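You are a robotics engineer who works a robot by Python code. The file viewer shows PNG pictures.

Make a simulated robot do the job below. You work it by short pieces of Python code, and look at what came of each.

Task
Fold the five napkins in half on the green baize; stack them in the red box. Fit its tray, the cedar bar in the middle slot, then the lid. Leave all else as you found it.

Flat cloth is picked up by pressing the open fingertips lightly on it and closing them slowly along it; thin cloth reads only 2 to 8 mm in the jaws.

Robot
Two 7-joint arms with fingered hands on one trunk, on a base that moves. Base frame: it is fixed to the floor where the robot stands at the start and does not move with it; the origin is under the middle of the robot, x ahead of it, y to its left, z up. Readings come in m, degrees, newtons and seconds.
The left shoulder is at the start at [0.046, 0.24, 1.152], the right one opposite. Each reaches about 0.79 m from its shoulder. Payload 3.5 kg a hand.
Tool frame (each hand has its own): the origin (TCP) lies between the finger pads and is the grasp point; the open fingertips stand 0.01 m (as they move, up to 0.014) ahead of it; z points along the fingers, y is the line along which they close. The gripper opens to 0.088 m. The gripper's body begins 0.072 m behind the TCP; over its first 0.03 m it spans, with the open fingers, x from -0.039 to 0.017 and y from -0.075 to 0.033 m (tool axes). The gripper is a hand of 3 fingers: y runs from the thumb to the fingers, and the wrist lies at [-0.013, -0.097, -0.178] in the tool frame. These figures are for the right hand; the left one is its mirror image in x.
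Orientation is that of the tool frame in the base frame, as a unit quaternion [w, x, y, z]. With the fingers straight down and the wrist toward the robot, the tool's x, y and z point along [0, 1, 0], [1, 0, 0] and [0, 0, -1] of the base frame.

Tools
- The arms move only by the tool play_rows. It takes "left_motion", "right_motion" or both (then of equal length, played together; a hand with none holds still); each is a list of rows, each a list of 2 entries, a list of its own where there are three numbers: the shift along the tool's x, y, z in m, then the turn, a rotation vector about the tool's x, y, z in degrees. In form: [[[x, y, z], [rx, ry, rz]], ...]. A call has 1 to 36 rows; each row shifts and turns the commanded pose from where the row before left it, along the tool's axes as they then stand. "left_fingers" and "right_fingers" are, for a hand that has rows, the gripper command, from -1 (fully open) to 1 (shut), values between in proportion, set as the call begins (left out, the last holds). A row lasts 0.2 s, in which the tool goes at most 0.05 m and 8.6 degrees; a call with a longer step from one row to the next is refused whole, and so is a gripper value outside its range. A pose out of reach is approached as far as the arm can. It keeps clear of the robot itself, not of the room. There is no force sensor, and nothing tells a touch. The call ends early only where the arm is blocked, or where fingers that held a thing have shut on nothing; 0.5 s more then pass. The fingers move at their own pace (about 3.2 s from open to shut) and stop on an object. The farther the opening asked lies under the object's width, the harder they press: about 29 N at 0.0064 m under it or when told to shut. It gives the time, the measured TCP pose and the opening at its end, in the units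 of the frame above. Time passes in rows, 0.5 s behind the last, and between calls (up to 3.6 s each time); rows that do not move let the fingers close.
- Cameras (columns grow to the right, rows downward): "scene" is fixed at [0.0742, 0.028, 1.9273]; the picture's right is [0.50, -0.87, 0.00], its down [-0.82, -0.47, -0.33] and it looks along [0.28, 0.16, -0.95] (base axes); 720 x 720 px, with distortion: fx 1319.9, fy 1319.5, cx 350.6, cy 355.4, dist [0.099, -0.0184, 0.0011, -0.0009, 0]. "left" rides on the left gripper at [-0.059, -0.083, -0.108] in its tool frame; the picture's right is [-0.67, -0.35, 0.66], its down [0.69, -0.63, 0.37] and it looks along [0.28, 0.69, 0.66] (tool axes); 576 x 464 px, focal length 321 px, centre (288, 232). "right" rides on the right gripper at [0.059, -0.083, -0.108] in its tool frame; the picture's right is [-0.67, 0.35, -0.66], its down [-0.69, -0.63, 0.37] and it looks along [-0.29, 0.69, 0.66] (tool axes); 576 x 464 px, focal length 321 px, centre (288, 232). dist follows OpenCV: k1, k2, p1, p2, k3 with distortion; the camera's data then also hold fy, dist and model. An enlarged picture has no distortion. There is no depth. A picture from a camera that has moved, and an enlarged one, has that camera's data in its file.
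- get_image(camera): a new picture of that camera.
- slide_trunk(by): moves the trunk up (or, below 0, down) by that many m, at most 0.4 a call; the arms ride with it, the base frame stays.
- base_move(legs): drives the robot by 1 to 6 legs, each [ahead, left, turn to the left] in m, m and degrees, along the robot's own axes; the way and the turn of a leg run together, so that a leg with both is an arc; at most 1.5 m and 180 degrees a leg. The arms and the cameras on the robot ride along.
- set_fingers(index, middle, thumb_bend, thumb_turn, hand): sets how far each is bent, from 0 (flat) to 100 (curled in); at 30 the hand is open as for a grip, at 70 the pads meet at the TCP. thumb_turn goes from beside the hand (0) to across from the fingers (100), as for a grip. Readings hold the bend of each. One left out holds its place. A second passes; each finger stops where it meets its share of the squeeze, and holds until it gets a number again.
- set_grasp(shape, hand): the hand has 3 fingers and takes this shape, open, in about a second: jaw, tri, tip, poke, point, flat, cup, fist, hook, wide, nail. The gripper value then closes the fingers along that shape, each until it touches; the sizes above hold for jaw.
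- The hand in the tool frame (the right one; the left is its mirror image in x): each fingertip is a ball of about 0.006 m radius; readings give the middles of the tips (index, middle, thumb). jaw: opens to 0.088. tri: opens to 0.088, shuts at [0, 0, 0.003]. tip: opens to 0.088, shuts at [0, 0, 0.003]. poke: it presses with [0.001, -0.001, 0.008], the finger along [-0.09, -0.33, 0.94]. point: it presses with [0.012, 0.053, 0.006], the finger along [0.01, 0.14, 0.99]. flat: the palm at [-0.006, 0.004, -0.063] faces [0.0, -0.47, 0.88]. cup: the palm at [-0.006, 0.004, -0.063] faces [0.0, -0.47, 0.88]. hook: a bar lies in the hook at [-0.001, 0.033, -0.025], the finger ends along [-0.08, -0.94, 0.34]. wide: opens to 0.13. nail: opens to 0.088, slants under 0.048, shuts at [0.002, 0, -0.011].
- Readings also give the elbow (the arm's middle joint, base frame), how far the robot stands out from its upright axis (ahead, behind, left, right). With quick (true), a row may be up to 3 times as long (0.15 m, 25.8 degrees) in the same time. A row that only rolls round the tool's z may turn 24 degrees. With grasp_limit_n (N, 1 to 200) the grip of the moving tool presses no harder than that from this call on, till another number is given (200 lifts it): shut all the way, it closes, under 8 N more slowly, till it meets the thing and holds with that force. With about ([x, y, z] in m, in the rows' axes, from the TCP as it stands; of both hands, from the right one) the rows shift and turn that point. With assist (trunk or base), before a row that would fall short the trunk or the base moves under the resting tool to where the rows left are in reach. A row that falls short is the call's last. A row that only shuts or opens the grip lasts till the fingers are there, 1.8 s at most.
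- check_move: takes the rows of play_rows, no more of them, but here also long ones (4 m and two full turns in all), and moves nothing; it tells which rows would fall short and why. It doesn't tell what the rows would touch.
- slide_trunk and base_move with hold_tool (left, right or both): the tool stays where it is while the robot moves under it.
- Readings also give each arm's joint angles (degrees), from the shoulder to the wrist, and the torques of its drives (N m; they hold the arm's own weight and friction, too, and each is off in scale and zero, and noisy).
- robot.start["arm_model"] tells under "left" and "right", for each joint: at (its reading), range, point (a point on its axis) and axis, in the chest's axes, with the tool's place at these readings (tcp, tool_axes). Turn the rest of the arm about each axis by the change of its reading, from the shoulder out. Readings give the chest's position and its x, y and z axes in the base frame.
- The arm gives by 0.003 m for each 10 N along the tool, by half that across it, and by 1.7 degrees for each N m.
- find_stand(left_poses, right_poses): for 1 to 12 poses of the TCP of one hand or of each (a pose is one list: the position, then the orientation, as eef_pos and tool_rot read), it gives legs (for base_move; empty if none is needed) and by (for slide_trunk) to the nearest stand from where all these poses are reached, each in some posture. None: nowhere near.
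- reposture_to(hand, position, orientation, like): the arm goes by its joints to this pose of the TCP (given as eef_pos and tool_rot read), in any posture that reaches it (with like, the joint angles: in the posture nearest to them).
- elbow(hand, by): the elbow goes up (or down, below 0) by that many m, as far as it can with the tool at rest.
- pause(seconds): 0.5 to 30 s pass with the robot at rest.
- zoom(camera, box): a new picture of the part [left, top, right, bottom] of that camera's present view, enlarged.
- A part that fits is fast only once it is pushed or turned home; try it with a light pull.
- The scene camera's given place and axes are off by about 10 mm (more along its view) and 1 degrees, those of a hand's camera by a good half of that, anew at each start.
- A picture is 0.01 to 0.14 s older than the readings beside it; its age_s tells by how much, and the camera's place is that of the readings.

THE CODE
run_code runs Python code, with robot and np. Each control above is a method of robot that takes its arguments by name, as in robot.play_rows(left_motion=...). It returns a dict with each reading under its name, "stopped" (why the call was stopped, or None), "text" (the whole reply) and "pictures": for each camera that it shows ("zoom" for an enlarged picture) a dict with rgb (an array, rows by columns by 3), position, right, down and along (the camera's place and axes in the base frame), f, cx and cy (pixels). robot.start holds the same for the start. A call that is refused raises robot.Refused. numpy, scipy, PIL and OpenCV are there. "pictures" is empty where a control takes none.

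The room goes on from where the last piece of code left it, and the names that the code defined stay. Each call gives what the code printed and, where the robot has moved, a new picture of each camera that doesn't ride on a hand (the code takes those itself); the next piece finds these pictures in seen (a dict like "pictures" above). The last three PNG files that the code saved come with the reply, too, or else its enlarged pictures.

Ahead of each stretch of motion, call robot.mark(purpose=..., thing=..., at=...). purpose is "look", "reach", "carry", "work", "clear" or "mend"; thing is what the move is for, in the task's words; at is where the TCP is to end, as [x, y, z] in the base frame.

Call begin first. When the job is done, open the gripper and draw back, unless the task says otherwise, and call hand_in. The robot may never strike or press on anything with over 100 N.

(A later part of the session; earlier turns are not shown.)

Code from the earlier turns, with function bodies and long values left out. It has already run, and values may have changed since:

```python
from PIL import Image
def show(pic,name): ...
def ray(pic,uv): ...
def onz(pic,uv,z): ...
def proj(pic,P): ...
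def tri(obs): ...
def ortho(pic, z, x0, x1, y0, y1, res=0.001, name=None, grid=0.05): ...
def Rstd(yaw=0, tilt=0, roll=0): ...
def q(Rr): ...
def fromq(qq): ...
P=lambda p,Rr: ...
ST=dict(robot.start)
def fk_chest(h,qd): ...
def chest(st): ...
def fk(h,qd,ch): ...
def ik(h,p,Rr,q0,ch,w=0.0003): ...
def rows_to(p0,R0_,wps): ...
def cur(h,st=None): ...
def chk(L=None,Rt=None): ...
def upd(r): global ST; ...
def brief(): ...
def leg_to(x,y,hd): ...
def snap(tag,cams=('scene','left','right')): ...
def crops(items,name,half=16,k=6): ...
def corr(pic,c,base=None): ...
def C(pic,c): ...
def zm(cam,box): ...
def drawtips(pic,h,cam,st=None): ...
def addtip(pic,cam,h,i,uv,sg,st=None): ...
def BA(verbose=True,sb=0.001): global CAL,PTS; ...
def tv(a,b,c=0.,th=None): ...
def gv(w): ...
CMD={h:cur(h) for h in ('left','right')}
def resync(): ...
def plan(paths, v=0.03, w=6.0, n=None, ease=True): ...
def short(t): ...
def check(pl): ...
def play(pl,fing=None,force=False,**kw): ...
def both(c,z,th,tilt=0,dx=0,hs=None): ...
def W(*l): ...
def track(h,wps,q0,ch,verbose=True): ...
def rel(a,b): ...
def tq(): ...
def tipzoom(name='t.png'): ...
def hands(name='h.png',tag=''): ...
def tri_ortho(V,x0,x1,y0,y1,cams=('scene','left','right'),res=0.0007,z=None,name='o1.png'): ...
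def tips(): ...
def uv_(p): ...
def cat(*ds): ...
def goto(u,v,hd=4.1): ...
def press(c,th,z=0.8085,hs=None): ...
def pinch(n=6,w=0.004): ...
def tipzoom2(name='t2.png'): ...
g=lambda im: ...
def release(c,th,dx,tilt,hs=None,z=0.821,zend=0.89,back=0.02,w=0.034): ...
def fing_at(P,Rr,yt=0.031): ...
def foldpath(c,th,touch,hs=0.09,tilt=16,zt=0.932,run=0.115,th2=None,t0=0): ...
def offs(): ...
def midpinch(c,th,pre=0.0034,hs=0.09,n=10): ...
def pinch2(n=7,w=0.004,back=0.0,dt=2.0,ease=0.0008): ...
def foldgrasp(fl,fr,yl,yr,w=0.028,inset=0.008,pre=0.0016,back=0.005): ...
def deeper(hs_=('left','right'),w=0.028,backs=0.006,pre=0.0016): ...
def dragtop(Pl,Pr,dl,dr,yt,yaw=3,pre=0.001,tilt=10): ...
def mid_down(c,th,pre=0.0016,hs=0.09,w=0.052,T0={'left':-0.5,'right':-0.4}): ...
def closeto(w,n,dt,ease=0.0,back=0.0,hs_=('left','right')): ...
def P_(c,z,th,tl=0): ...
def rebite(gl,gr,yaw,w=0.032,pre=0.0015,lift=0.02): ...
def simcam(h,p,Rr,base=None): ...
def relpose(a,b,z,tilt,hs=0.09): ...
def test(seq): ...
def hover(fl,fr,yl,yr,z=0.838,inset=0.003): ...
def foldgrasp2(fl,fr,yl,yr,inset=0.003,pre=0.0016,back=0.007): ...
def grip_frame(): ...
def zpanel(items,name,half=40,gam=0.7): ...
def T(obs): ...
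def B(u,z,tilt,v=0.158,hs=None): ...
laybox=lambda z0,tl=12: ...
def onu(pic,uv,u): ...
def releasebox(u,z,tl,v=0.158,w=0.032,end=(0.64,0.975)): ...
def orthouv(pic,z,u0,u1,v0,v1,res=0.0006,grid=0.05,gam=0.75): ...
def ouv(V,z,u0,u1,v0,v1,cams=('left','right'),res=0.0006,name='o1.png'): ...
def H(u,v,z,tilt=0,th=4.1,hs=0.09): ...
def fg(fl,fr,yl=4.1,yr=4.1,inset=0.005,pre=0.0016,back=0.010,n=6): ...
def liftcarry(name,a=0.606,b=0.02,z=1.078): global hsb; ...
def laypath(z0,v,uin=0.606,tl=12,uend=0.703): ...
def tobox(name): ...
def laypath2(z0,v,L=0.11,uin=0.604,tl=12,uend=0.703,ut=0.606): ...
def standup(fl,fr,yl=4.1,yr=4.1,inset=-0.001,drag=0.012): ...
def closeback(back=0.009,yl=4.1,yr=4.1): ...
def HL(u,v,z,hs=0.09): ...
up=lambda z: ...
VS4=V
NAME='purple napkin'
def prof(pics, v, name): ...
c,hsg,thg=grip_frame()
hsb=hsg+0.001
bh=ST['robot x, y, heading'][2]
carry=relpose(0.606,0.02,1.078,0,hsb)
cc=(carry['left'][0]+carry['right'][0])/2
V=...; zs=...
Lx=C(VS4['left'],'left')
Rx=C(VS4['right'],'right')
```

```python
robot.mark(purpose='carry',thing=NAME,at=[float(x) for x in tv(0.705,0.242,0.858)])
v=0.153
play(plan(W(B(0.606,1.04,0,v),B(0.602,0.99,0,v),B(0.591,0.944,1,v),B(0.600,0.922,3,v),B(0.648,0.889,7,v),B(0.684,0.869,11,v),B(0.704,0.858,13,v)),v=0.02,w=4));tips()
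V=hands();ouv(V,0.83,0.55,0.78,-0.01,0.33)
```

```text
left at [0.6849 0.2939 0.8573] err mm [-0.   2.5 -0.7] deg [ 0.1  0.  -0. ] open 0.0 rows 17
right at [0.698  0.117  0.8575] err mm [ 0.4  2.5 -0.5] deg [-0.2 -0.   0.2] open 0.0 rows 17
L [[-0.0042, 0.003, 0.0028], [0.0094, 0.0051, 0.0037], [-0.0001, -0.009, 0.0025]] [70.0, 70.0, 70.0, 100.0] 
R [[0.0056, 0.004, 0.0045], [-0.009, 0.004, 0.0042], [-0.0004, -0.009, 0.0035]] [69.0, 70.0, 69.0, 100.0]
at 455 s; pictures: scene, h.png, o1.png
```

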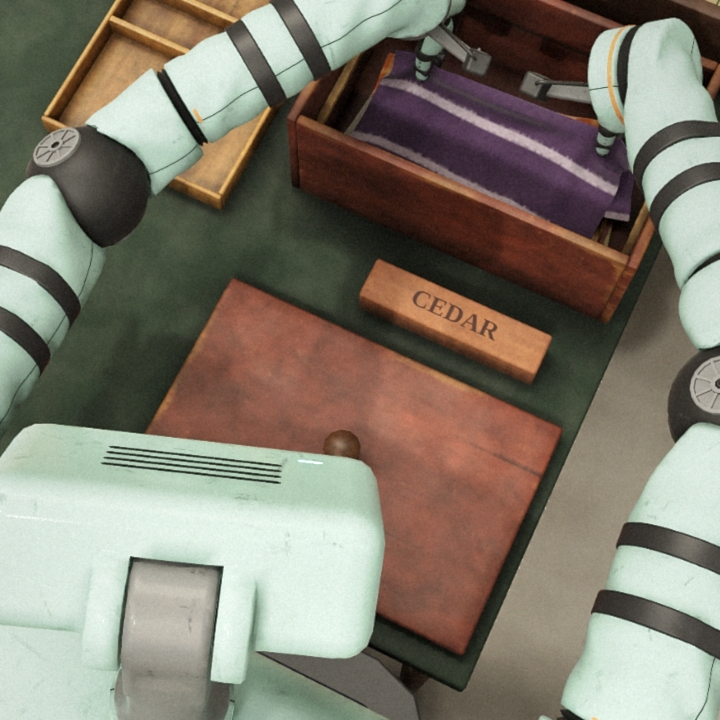

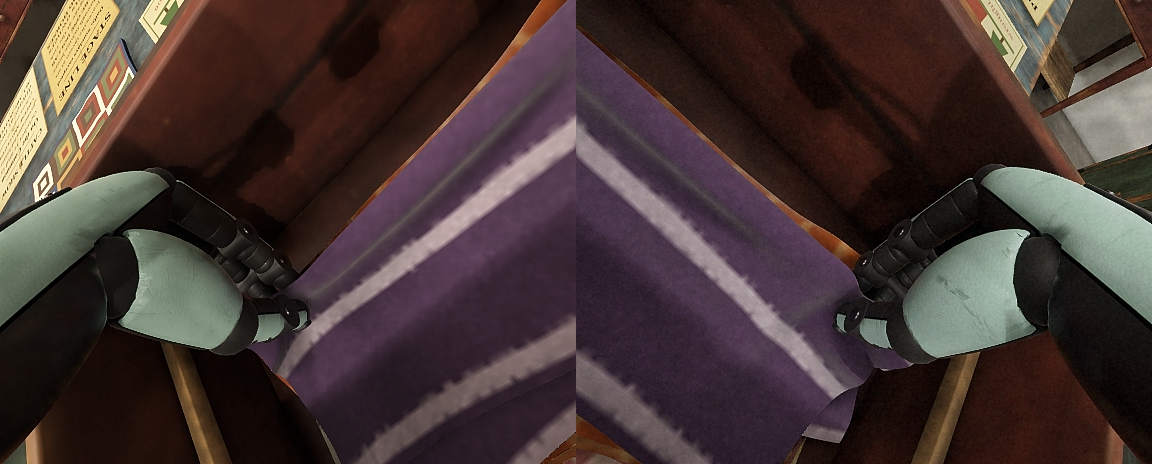

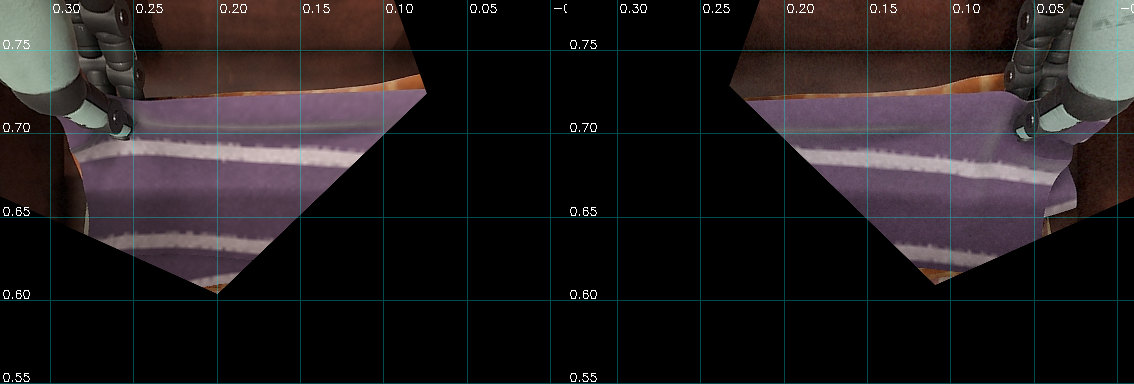

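```python
za=zm('right',[200,340,350,463]);zb=zm('scene',[560,120,680,260]);zc=zm('scene',[330,40,520,200])
Image.fromarray(np.clip(255*(za['rgb']/255.)**0.5,0,255).astype(np.uint8)).save('z1.png');Image.fromarray(np.clip(255*(np.hstack([zb['rgb'],zc['rgb']])/255.)**0.55,0,255).astype(np.uint8)).save('z2.png')
```

```text
at 455 s; pictures: z1.png, z2.png
```

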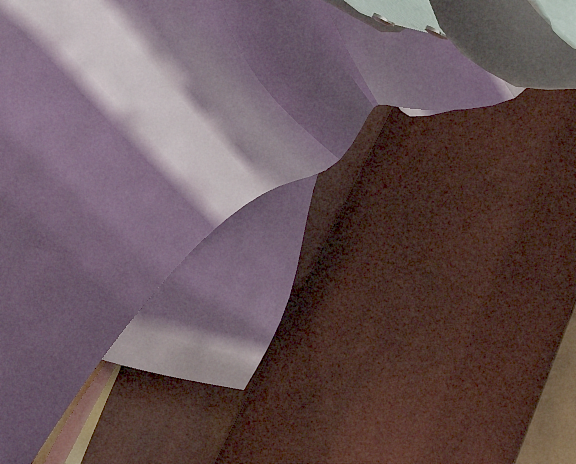

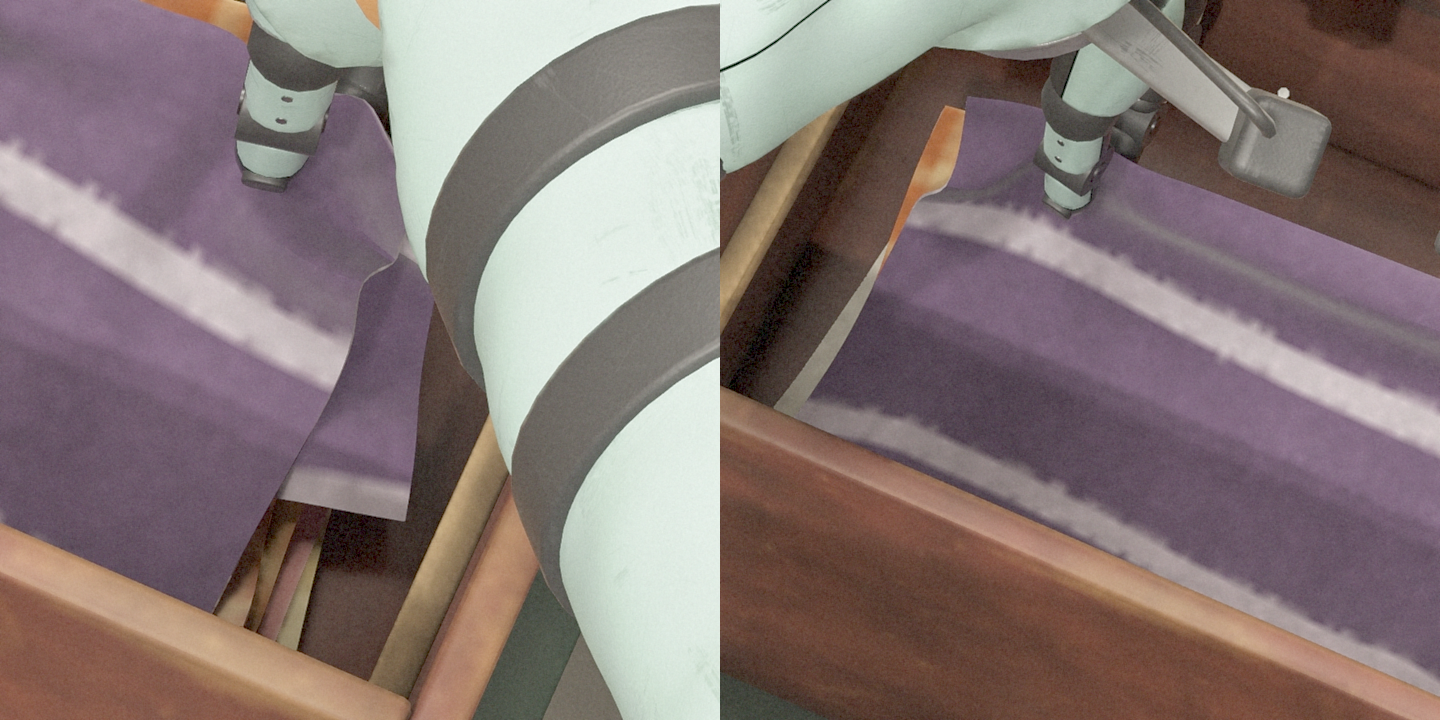

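```python
robot.mark(purpose='mend',thing=NAME,at=[float(x) for x in tv(0.57,0.245,1.07)])
v=0.155
play(plan(W(B(0.69,0.875,11,v),B(0.64,0.93,5,v),B(0.612,1.0,1,v),B(0.59,1.068,0,0.158)),v=0.022,w=4));tips()
V=hands('h0.png')
if ST['left_opening']<0.0015 and ST['right_opening']<0.0015:
    robot.mark(purpose='mend',thing=NAME,at=[float(x) for x in tv(0.54,0.56,1.068)])
    goto(-0.05,0.45)
    V=hands()
```

```text
left at [0.5696 0.2906 1.0683] err mm [-1.3  2.4  0.3] deg [-0.1  0.2  0. ] open 0.0 rows 13
right at [0.5836 0.1138 1.0679] err mm [ 0.1  2.4 -0.1] deg [-0.1  0.2  0.1] open 0.0 rows 13
L [[-0.0042, 0.003, 0.0028], [0.0094, 0.0051, 0.0037], [-0.0001, -0.009, 0.0025]] [70.0, 70.0, 70.0, 100.0] 
R [[0.0056, 0.004, 0.0045], [-0.009, 0.004, 0.0042], [-0.0004, -0.009, 0.0035]] [69.0, 70.0, 69.0, 100.0]
base [-0.0831, 0.4484, 4.2] [-0.0508  0.4532]
at 461 s; pictures: scene, h0.png, h.png
```

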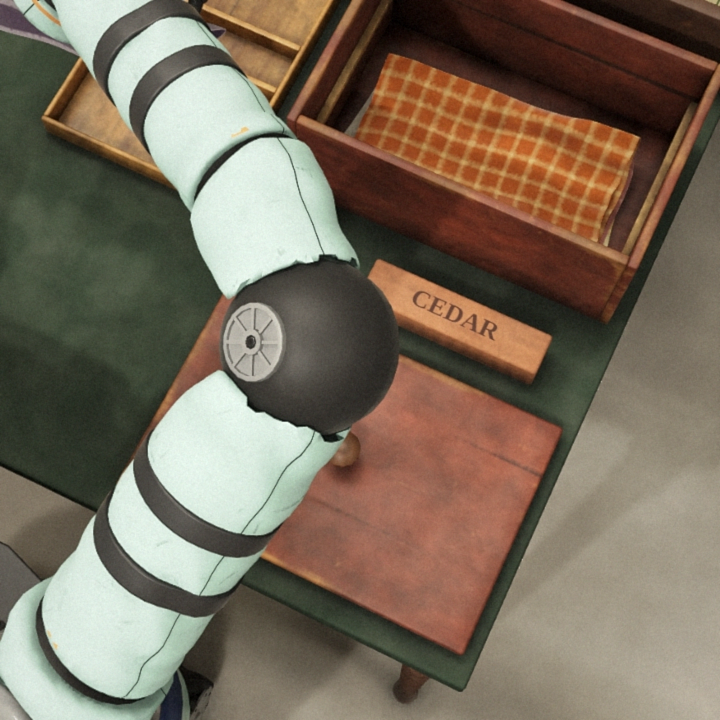

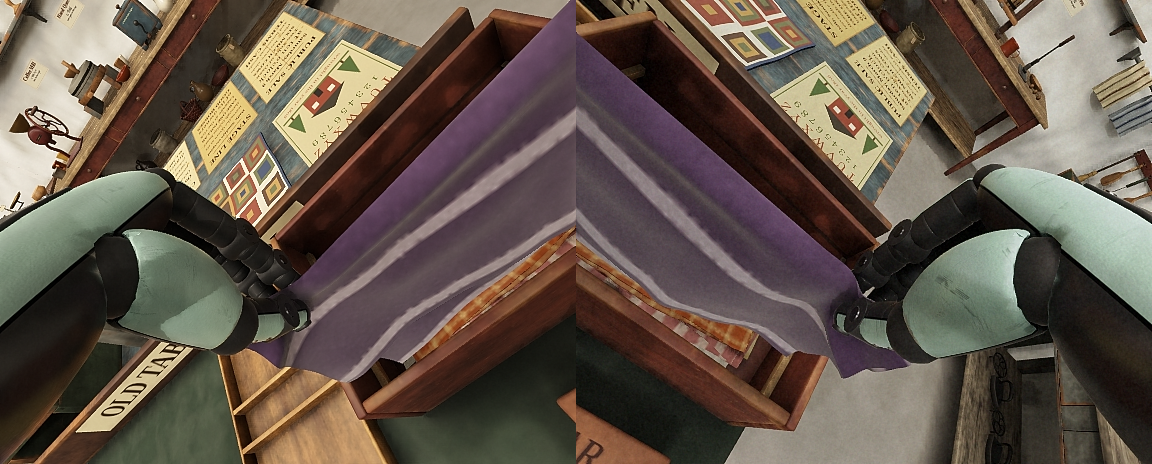

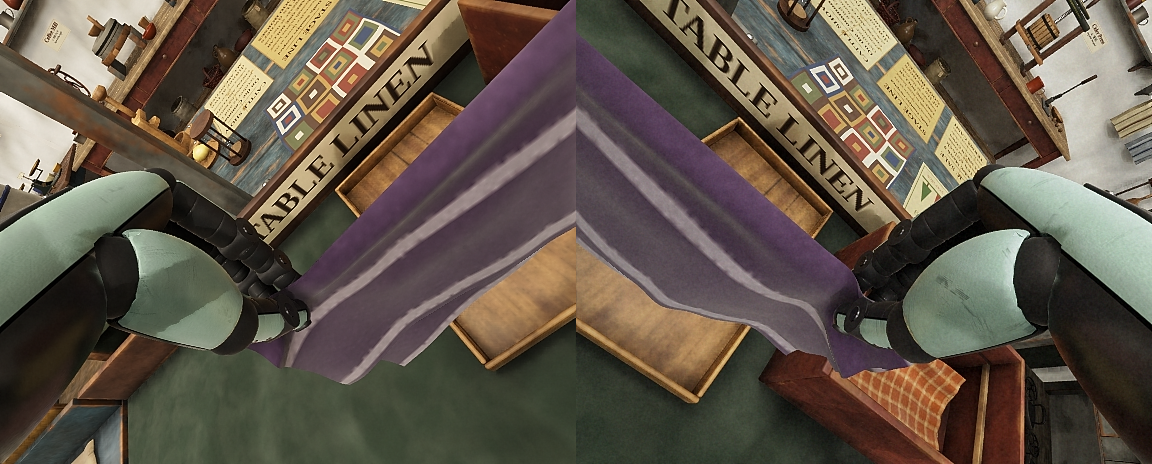

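```python
hq=hsb
for vv in (0.49,0.51):
    print(test([H(0.42,vv,0.99,8,hs=hq),H(0.34,vv,0.93,14,hs=hq),H(0.355,vv,0.905,14,hs=hq),H(0.45,vv,0.821,16,hs=hq)])[:400])
    print(test([H(0.45,vv,0.85,10,hs=hq),H(0.36,vv,0.815,10,hs=hq),H(0.30,vv,0.815,10,hs=hq)])[:400])
print(uv_(cur('left')[0]),uv_(cur('right')[0]))
```

```text
every row is in reach
left hand would fall short: row 3 (row 3: joint 4, 6 at its end (1 is at the shoulder); short by 0.019 m and 0.0 degrees; the last pose is in reach with the trunk moved by 0.05 m; with assist the robot looks for a place from which the rows are in reach)
every row is in reach
left hand would fall short: row 3 (row 3: joint 4 at its end (1 is at the shoulder); short by 0.029 m and 0.0 degrees; the last pose is in reach with the trunk moved by 0.05 m; with assist the robot looks for a place from which the rows are in reach)
[0.54   0.5655] [0.5412 0.3882]
at 462 s; pictures: scene
```

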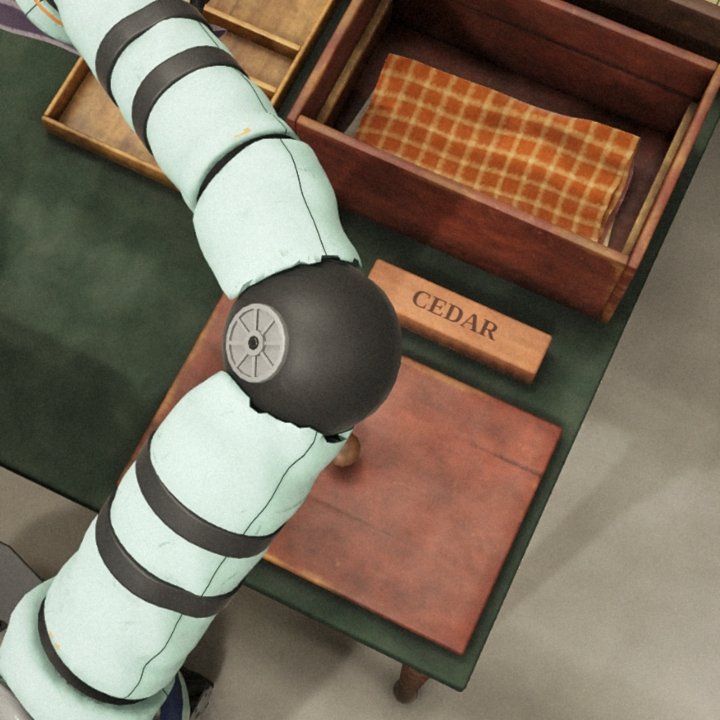

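```python
vv=0.49
robot.mark(purpose='mend',thing=NAME,at=[float(x) for x in tv(0.452,0.578,0.821)])
play(plan(W(H(0.42,vv,0.99,8,hs=hq),H(0.343,vv,0.93,14,hs=hq),H(0.356,vv,0.903,14,hs=hq),H(0.405,vv,0.858,15,hs=hq),H(0.452,vv,0.821,17,hs=hq)),v=0.024,w=4))
robot.mark(purpose='clear',thing=NAME,at=[float(x) for x in tv(0.42,0.578,0.875)])
a=H(0.452,vv,0.821,17,hs=hq)
pl=plan(W(H(0.456,vv,0.826,12,hs=hq),H(0.459,vv,0.845,5,hs=hq),H(0.42,vv,0.875,5,hs=hq)),v=0.015,w=4)
play({h:[a[h]]*3+pl[h] for h in pl},fing=gv(0.034))
V=hands();ouv(V,0.805,0.31,0.53,0.32,0.65,res=0.00055);VU3=V
```

```text
left at [0.4096 0.6098 0.8202] err mm [ 0.1  0.3 -0.8] deg [0.  0.2 0.1] open 0.0 rows 20
right at [0.4228 0.4324 0.82  ] err mm [ 0.7 -0.3 -1. ] deg [ 0.1 -0.1 -0.2] open 0.0 rows 20
left at [0.3772 0.6071 0.8747] err mm [-0.4 -0.1 -0.3] deg [ 0.3 -0.   0.1] open 0.0312 rows 11
right at [0.3904 0.4299 0.8742] err mm [ 0.2 -0.5 -0.8] deg [-0.1  0.1 -0.2] open 0.0338 rows 11
at 470 s; pictures: scene, h.png, o1.png
```

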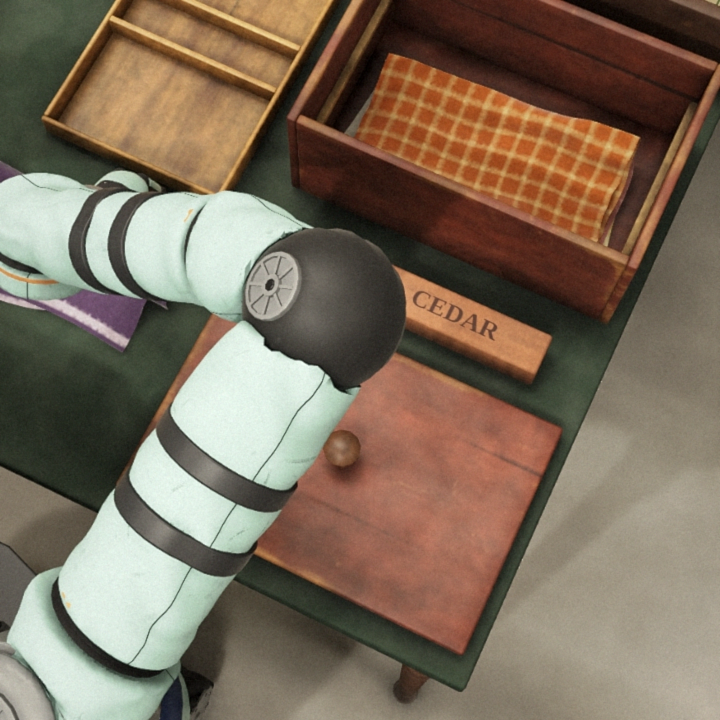

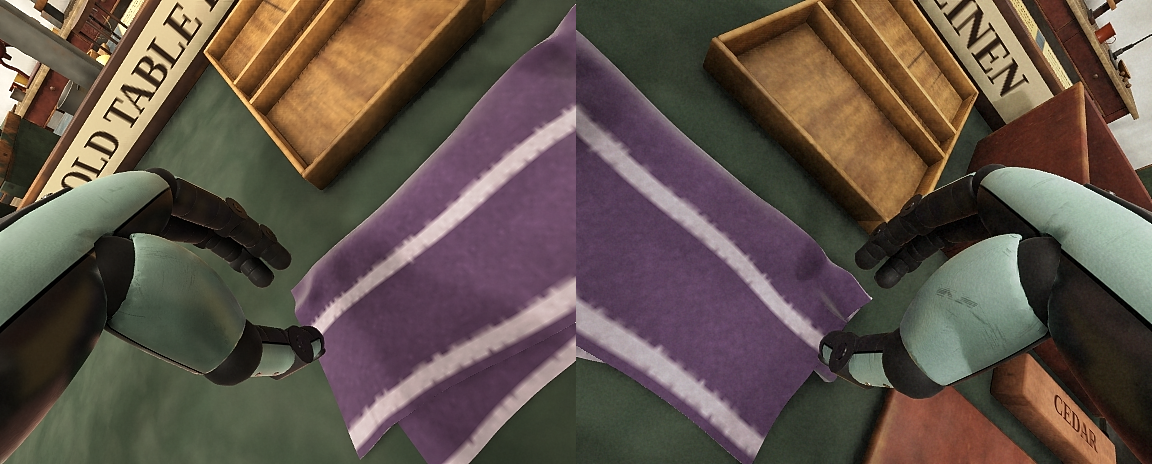

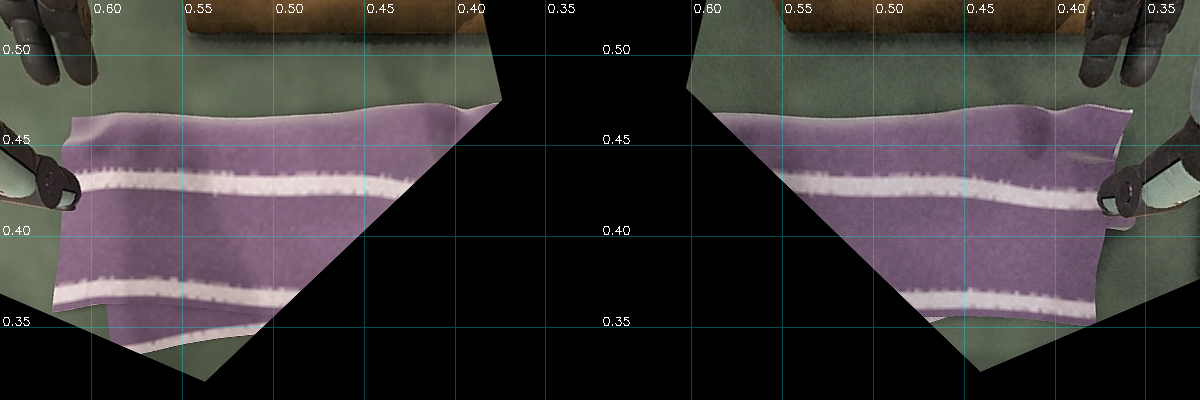

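```python
for t in (14,18,22):
    for ue in (0.295,0.28):
        print(t,ue,test([H(0.365,0.495,0.83,t),H(0.365,0.495,0.815,t),H(0.32,0.495,0.815,t),H(ue,0.495,0.815,t),H(ue,0.495,0.84,t),H(0.39,0.495,0.85,2),H(0.395,0.495,0.81,-1)])[:300])
```

```text
14 0.295 left hand would fall short: row 4, 5 (row 4: joint 4 at its end (1 is at the shoulder); short by 0.016 m and 0.0 degrees; another posture of the arm reaches the last pose; with assist the robot looks for a place from which the rows are in reach)
14 0.28 left hand would fall short: row 4, 5, 6 (row 4: joint 4, 6 at its end (1 is at the shoulder); short by 0.03 m and 0.0 degrees; another posture of the arm reaches the last pose; with assist the robot looks for a place from which the rows are in reach)
18 0.295 left hand would fall short: row 4, 5 (row 4: joint 4 at its end (1 is at the shoulder); short by 0.004 m and 0.0 degrees; another posture of the arm reaches the last pose; with assist the robot looks for a place from which the rows are in reach)
18 0.28 left hand would fall short: row 4, 5, 6 (row 4: joint 4 at its end (1 is at the shoulder); short by 0.019 m and 0.0 degrees; another posture of the arm reaches the last pose; with assist the robot looks for a place from which the rows are in reach)
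22 0.295 every row is in reach
22 0.28 left hand would fall short: row 4, 5 (row 4: joint 4 at its end (1 is at the shoulder); short by 0.007 m and 0.0 degrees; another posture of the arm reaches the last pose; with assist the robot looks for a place from which the rows are in reach)
at 470 s; pictures: scene
```

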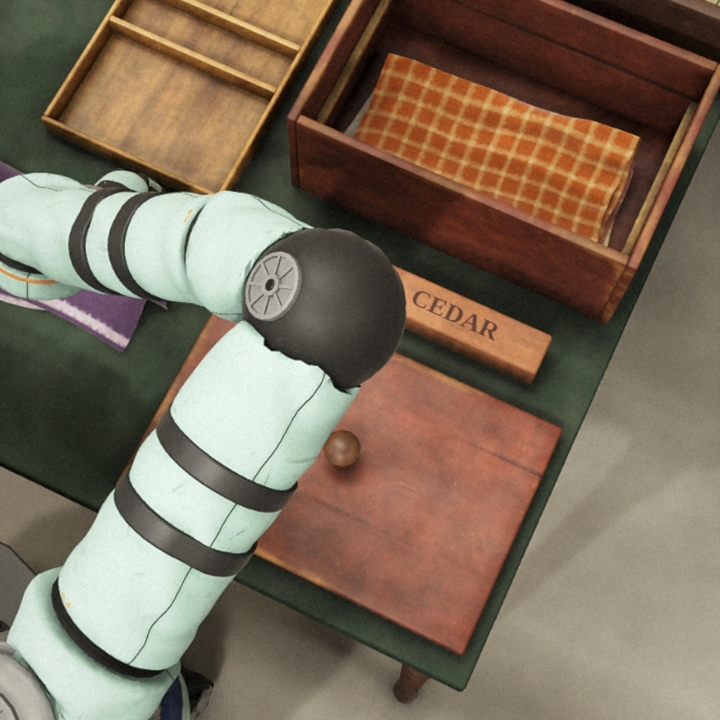

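```python
robot.mark(purpose='mend',thing=NAME,at=[float(x) for x in tv(0.272,0.589,0.815)])
goto(-0.112,0.455)
o=offs();Rr=Rstd(4.1,12);A={};Bq={}
for h,P in (('left',(0.383,0.589)),('right',(0.378,0.411))):
    a=fing_at(tv(*P),Rr,0.0222)+[0,0,0.0025-0.0008];A[h]=(a,Rr);Bq[h]=(a+tv(-0.088,0),Rr)
U={h:(A[h][0]+[0,0,0.018],Rr) for h in A}
print(test([U,A,Bq]))
play(plan(W(U,A),v=0.014,w=3));tq()
play(plan(W(Bq),v=0.011));tq()
V=hands();ouv(V,0.805,0.25,0.52,0.32,0.65,res=0.00055)
```

```text
base [-0.1467, 0.4424, 4.0] [-0.1147  0.4518]
every row is in reach
left at [0.3189 0.6133 0.8164] err mm [-0.1 -0.1  1.7] deg [ 0.1 -0.5 -0. ] open 0.0312 rows 5
right at [0.3267 0.4357 0.8163] err mm [-0.   0.2  1.6] deg [ 0.3 -0.3 -0.1] open 0.0338 rows 5
tq L [8.9, 3.15, 3.79, 0.76, 0.25, 0.16, -0.01] R [10.36, 2.83, 4.23, -0.35, 0.06, -0.01, 0.12]
left at [0.2315 0.6071 0.8153] err mm [0.3 0.  0.6] deg [-0.  -0.3 -0. ] open 0.0342 rows 10
right at [0.2398 0.4294 0.816 ] err mm [0.9 0.2 1.3] deg [ 0.3 -0.5  0.1] open 0.0353 rows 10
tq L [9.34, 3.1, 3.92, 1.5, 0.14, 0.05, 0.03] R [9.45, 2.2, 3.89, 1.06, 0.31, 0.01, 0.1]
at 475 s; pictures: scene, h.png, o1.png
```

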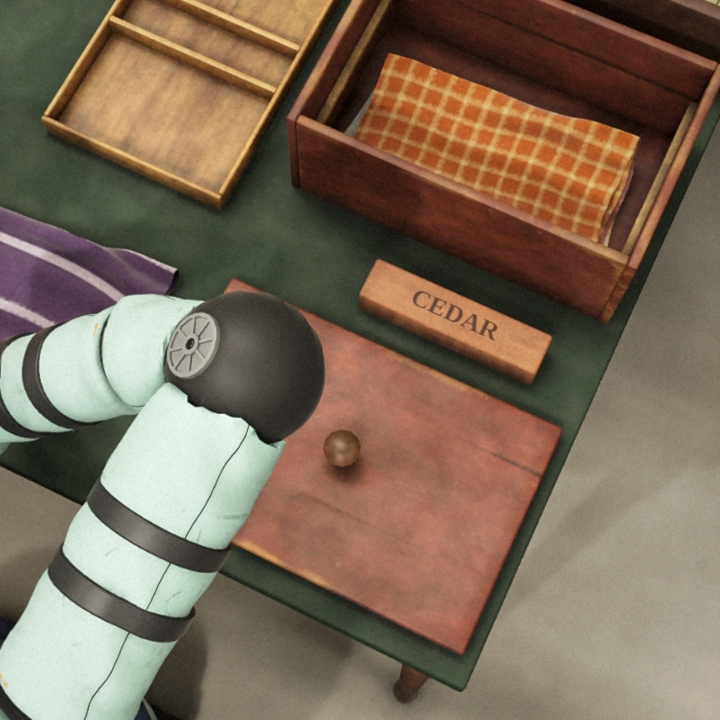

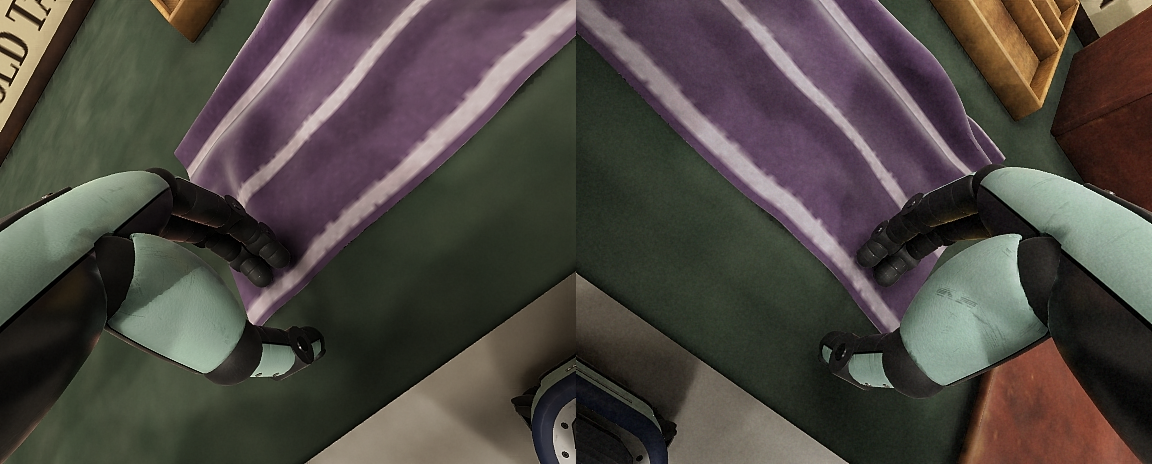

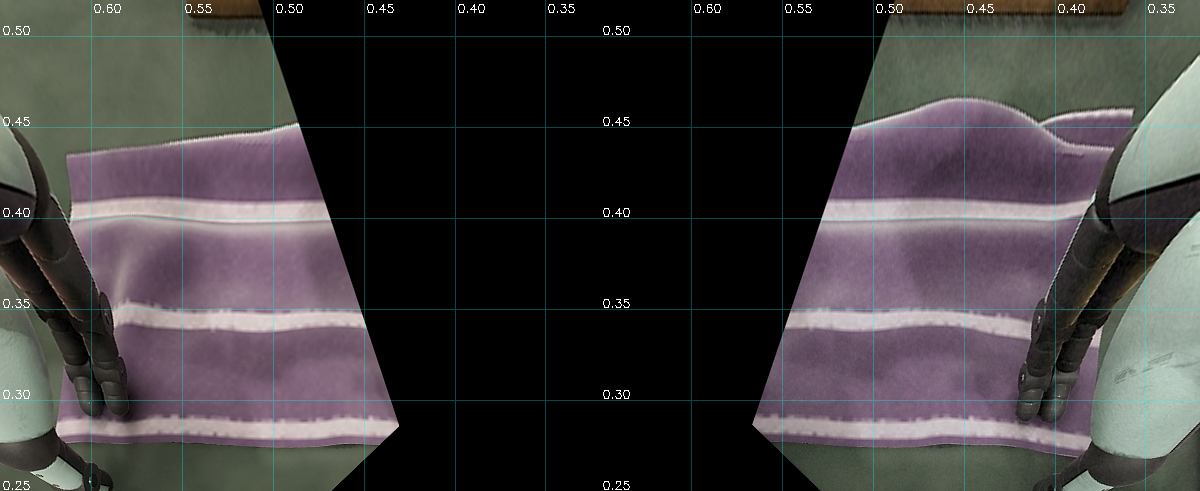

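```python
robot.mark(purpose='mend',thing=NAME,at=[float(x) for x in tv(0.40,0.586,0.811)])
U0={h:(CMD[h][0]+[0,0,0.016],CMD[h][1]) for h in CMD}
play(plan(W(U0,H(0.34,0.497,0.848,6,hs=0.089),H(0.398,0.497,0.84,-0.7,hs=0.089)),v=0.02,w=4),fing=gv(0.032));tips()
V=hands();ouv(V,0.805,0.33,0.49,0.32,0.65,res=0.00055)
a=[prof2 for prof2 in ()]
Zy=zpanel([('left',(360,290)),('right',(220,290))],'z1.png',half=80,gam=0.7)
```

```text
left at [0.3554 0.6132 0.8399] err mm [ 0.3  0.2 -0.1] deg [-0.  -0.1 -0.1] open 0.0323 rows 9
right at [0.3685 0.4357 0.8401] err mm [0.7 0.3 0.1] deg [-0.   0.1  0.1] open 0.0327 rows 9
L [[-0.0051, 0.0229, 0.0028], [0.0088, 0.0217, 0.0039], [-0.0004, -0.0221, 0.0017]] [56.0, 56.0, 56.0, 100.0] 
R [[0.0053, 0.022, 0.0042], [-0.0102, 0.0217, 0.0025], [-0.0003, -0.0229, 0.0012]] [55.0, 55.0, 54.0, 100.0]
at 478 s; pictures: scene, h.png, o1.png, z1.png
```

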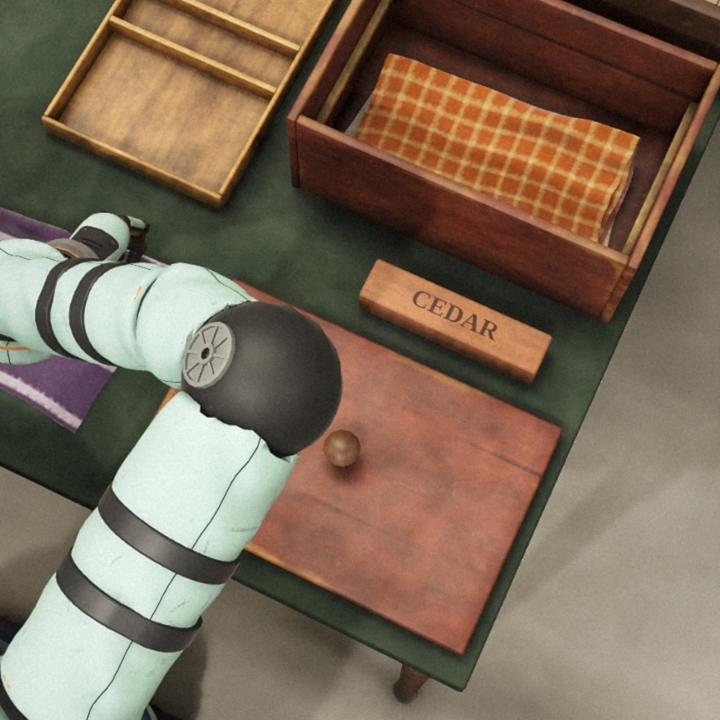

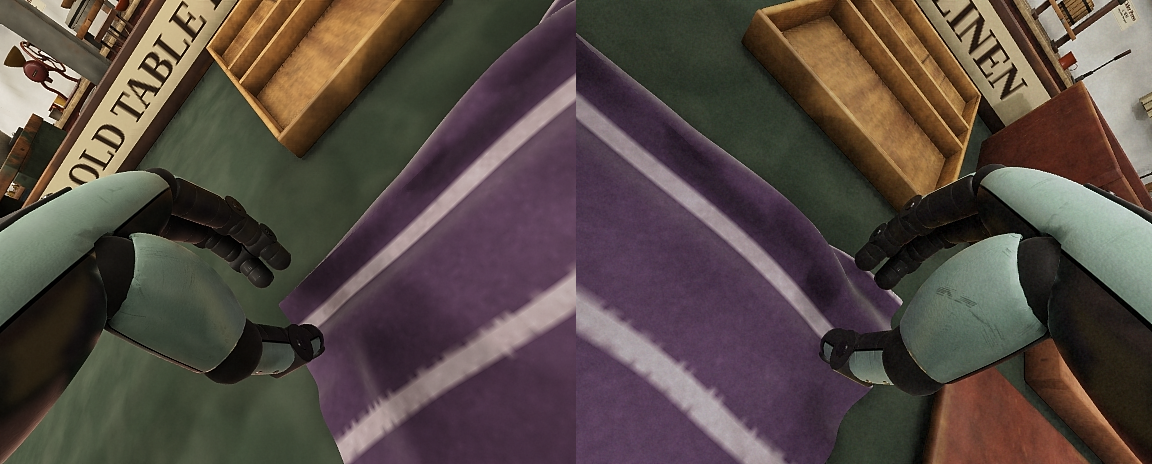

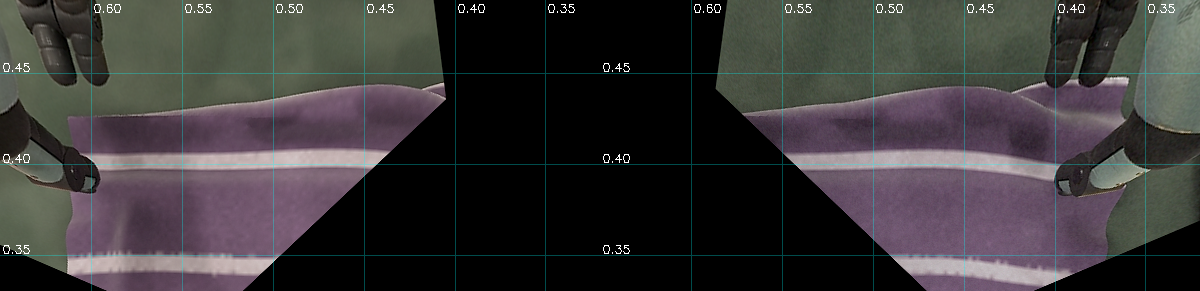

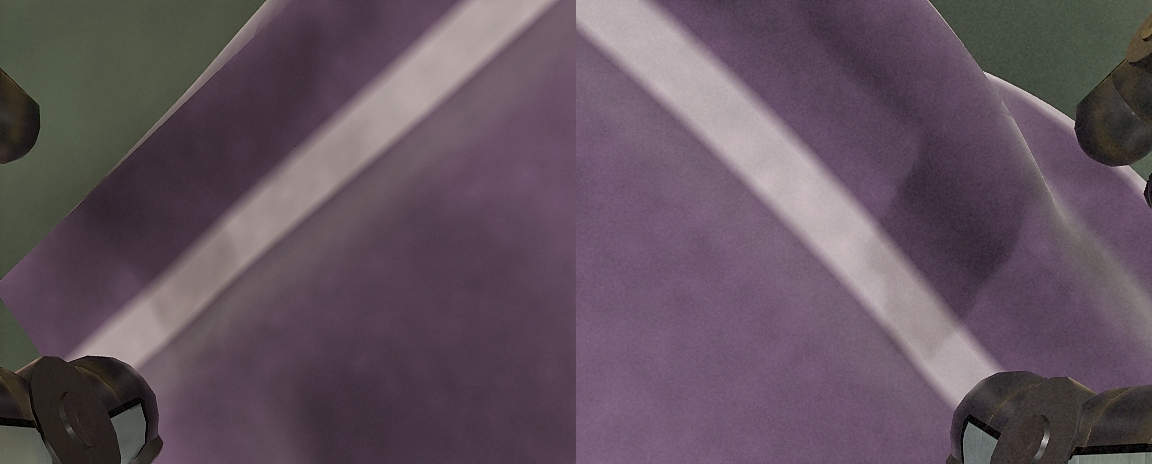

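```python
robot.mark(purpose='reach',thing=NAME,at=[float(x) for x in tv(0.396,0.585,0.811)])
o=offs()
G={'left':(tv(0.3955,0.585,0.8095)-o['left'],Rstd(4.1,-0.8)),'right':(tv(0.3935,0.408,0.8095)-o['right'],Rstd(3,-0.6))}
U={h:(G[h][0]+[0,0,0.016],G[h][1]) for h in G}
play(plan(W(U,G),v=0.010,w=4),fing={'left':gv(0.027),'right':gv(0.032)});tq();tips();tipzoom2('t0.png')
pinch2(n=8,w=0.002,back=0.0,dt=1.5);tipzoom2();V=hands()
```

```text
left at [0.3516 0.611  0.8115] err mm [-0.7 -0.5  1.9] deg [-0.1 -0.1 -0.2] open 0.0262 rows 4
right at [0.3626 0.4351 0.8111] err mm [-0.   0.3  1.7] deg [-0.  -0.   0.3] open 0.0327 rows 4
tq L [9.36, 4.03, 4.27, 0.44, -0.09, -0.08, 0.01] R [9.68, 3.33, 3.0, -0.77, 0.14, -0.02, 0.03]
L [[-0.0045, 0.019, 0.003], [0.0089, 0.0194, 0.0024], [-0.0006, -0.0187, 0.0018]] [58.0, 59.0, 57.0, 100.0] 
R [[0.0049, 0.0208, 0.0028], [-0.0102, 0.0217, 0.0025], [-0.0003, -0.0229, 0.0012]] [56.0, 56.0, 54.0, 100.0]
left at [0.3526 0.6107 0.8116] err mm [ 0.3 -0.8  1.2] deg [-0.   0.1 -0.1] open 0.0011 rows 8
right at [0.3637 0.4344 0.8113] err mm [ 1.1 -0.4  1.1] deg [ 0.1  0.2 -0.2] open 0.0008 rows 8
L [[-0.0067, 0.0054, 0.0035], [0.0089, 0.0048, 0.0033], [0.0001, -0.0074, 0.002]] [70.0, 70.0, 68.0, 100.0] 
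R [[0.0044, 0.0114, 0.0027], [-0.0092, 0.0009, 0.0028], [0.0032, -0.0018, 0.0009]] [65.0, 71.0, 73.0, 100.0]
at 483 s; pictures: scene, t0.png, t2.png, h.png
```

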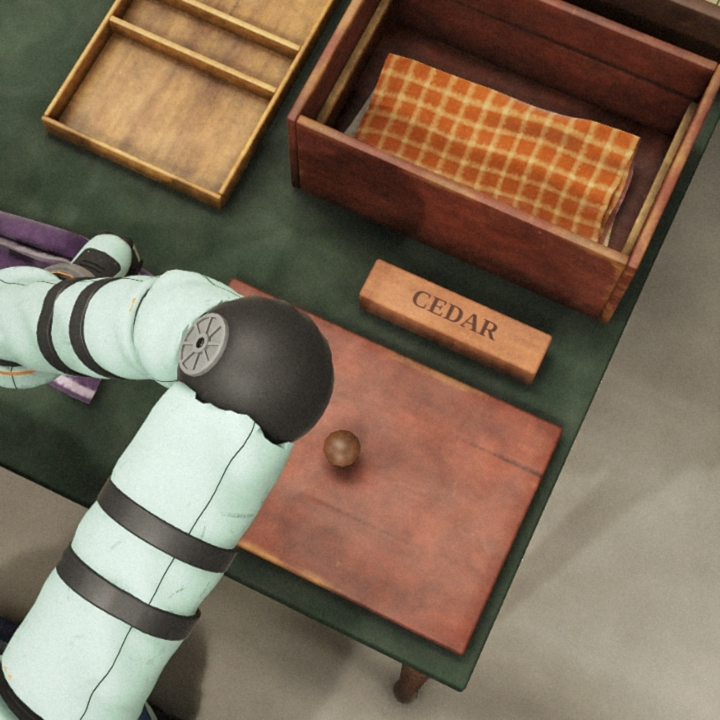

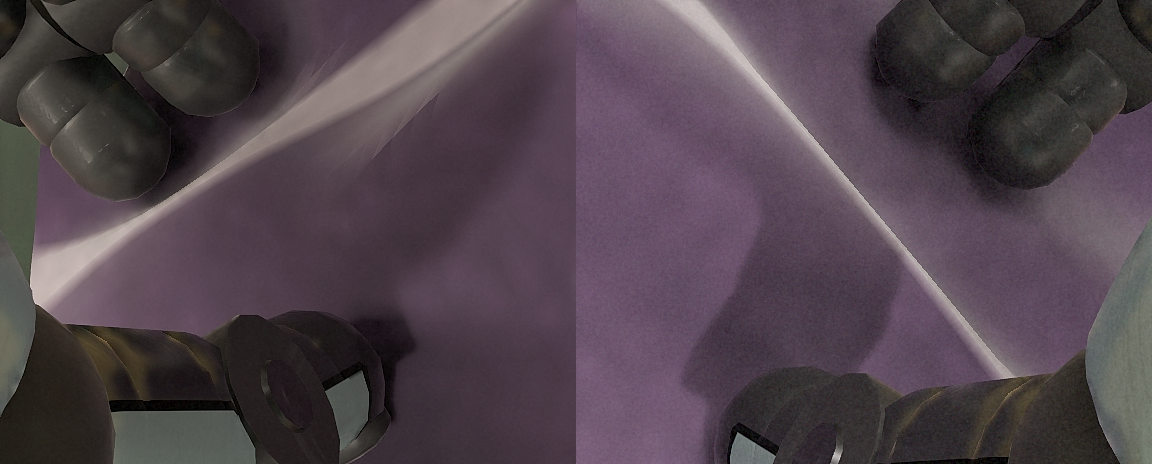

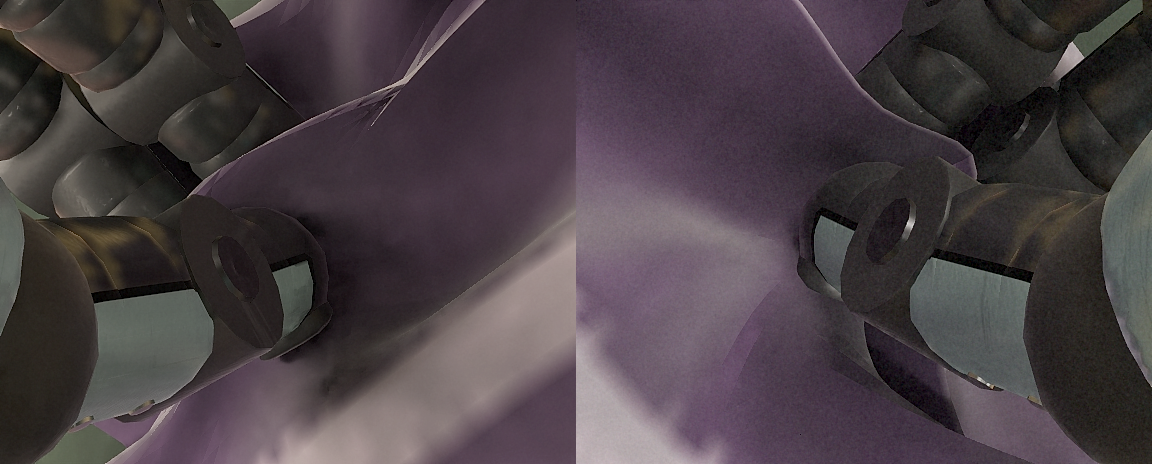

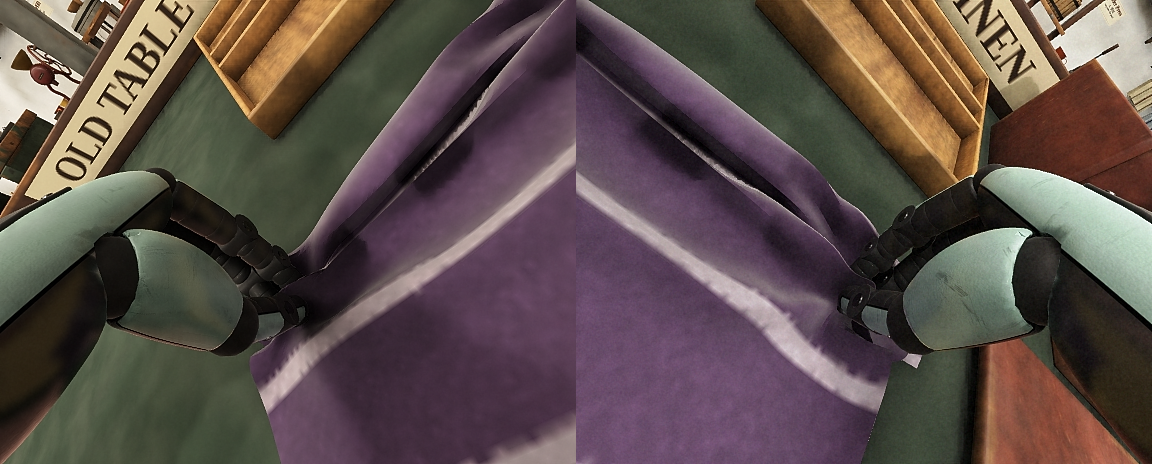

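```python
c,hsg,thg=grip_frame();print(uv_(c),hsg,thg)
robot.mark(purpose='mend',thing=NAME,at=[float(x) for x in tv(0.36,0.585,0.945)])
play(plan(W(both(c,0.835,thg,1,-0.003,hsg),both(c,0.885,thg,5,-0.016,hsg+0.0005),both(c,0.945,4.1,9,-0.04,hsg+0.001)),v=0.018,w=4));tips()
V=hands();tipzoom2()
```

```text
[0.394  0.4963] 0.08851679263413646 3.331104076435318
left at [0.311  0.6091 0.945 ] err mm [-0.2 -0.5  0. ] deg [0.  0.1 0.2] open 0.0008 rows 10
right at [0.3244 0.4308 0.9452] err mm [ 0.4 -0.2  0.2] deg [0.1 0.  0. ] open 0.0 rows 10
L [[-0.0052, 0.0051, 0.0041], [0.0089, 0.0048, 0.0033], [-0.0005, -0.0076, 0.0024]] [70.0, 70.0, 68.0, 100.0] 
R [[0.0044, 0.0114, 0.0027], [-0.0092, 0.0009, 0.0028], [0.0023, -0.0047, 0.002]] [65.0, 71.0, 71.0, 100.0]
at 485 s; pictures: scene, h.png, t2.png
```

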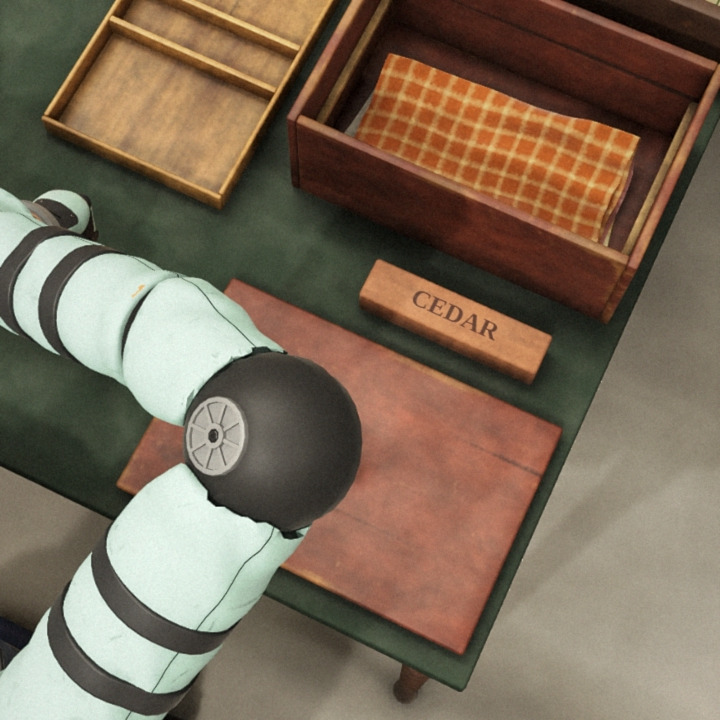

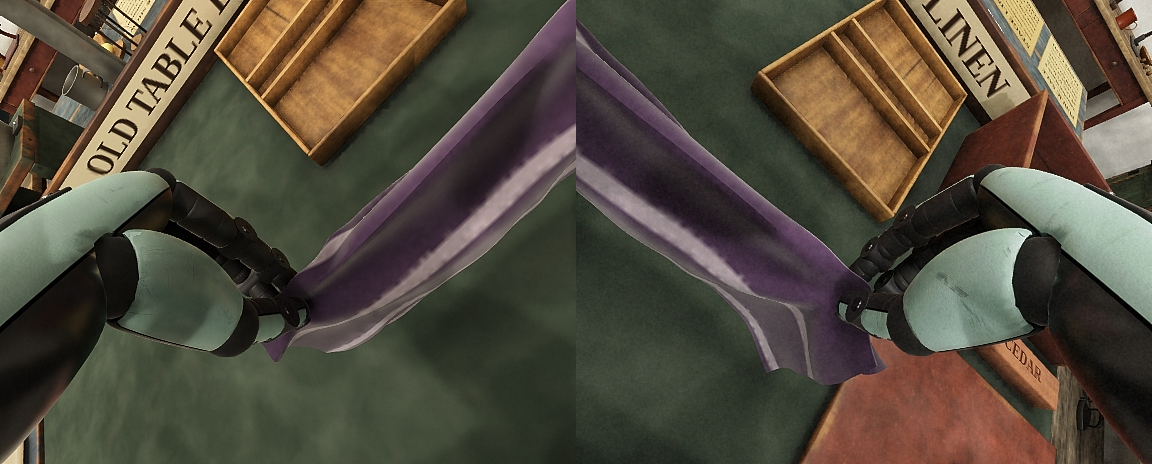

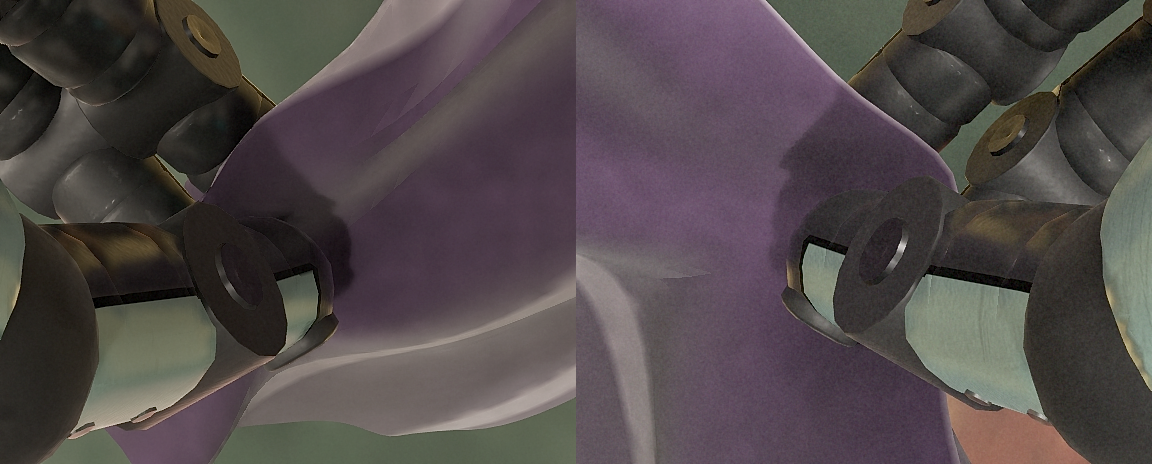

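```python
hq=hsg+0.001;vv=0.496
robot.mark(purpose='mend',thing=NAME,at=[float(x) for x in tv(0.425,0.585,0.85)])
play(plan(W(H(0.322,vv,0.93,12,hs=hq),H(0.335,vv,0.905,13,hs=hq),H(0.385,vv,0.868,14,hs=hq),H(0.428,vv,0.85,15,hs=hq)),v=0.018,w=4));tips()
V=hands();ouv(V,0.805,0.30,0.48,0.32,0.65,res=0.00055)
```

```text
left at [0.3853 0.615  0.8503] err mm [0.3 0.4 0.3] deg [ 0.2 -0.   0. ] open 0.0008 rows 12
right at [0.3981 0.4364 0.8502] err mm [0.3 0.4 0.2] deg [0.1 0.1 0.1] open 0.0 rows 12
L [[-0.0052, 0.0051, 0.0041], [0.0089, 0.0048, 0.0033], [-0.0005, -0.0076, 0.0024]] [70.0, 70.0, 68.0, 100.0] 
R [[0.0044, 0.0114, 0.0027], [-0.0092, 0.0009, 0.0028], [0.0023, -0.0047, 0.002]] [65.0, 71.0, 71.0, 100.0]
at 488 s; pictures: scene, h.png, o1.png
```

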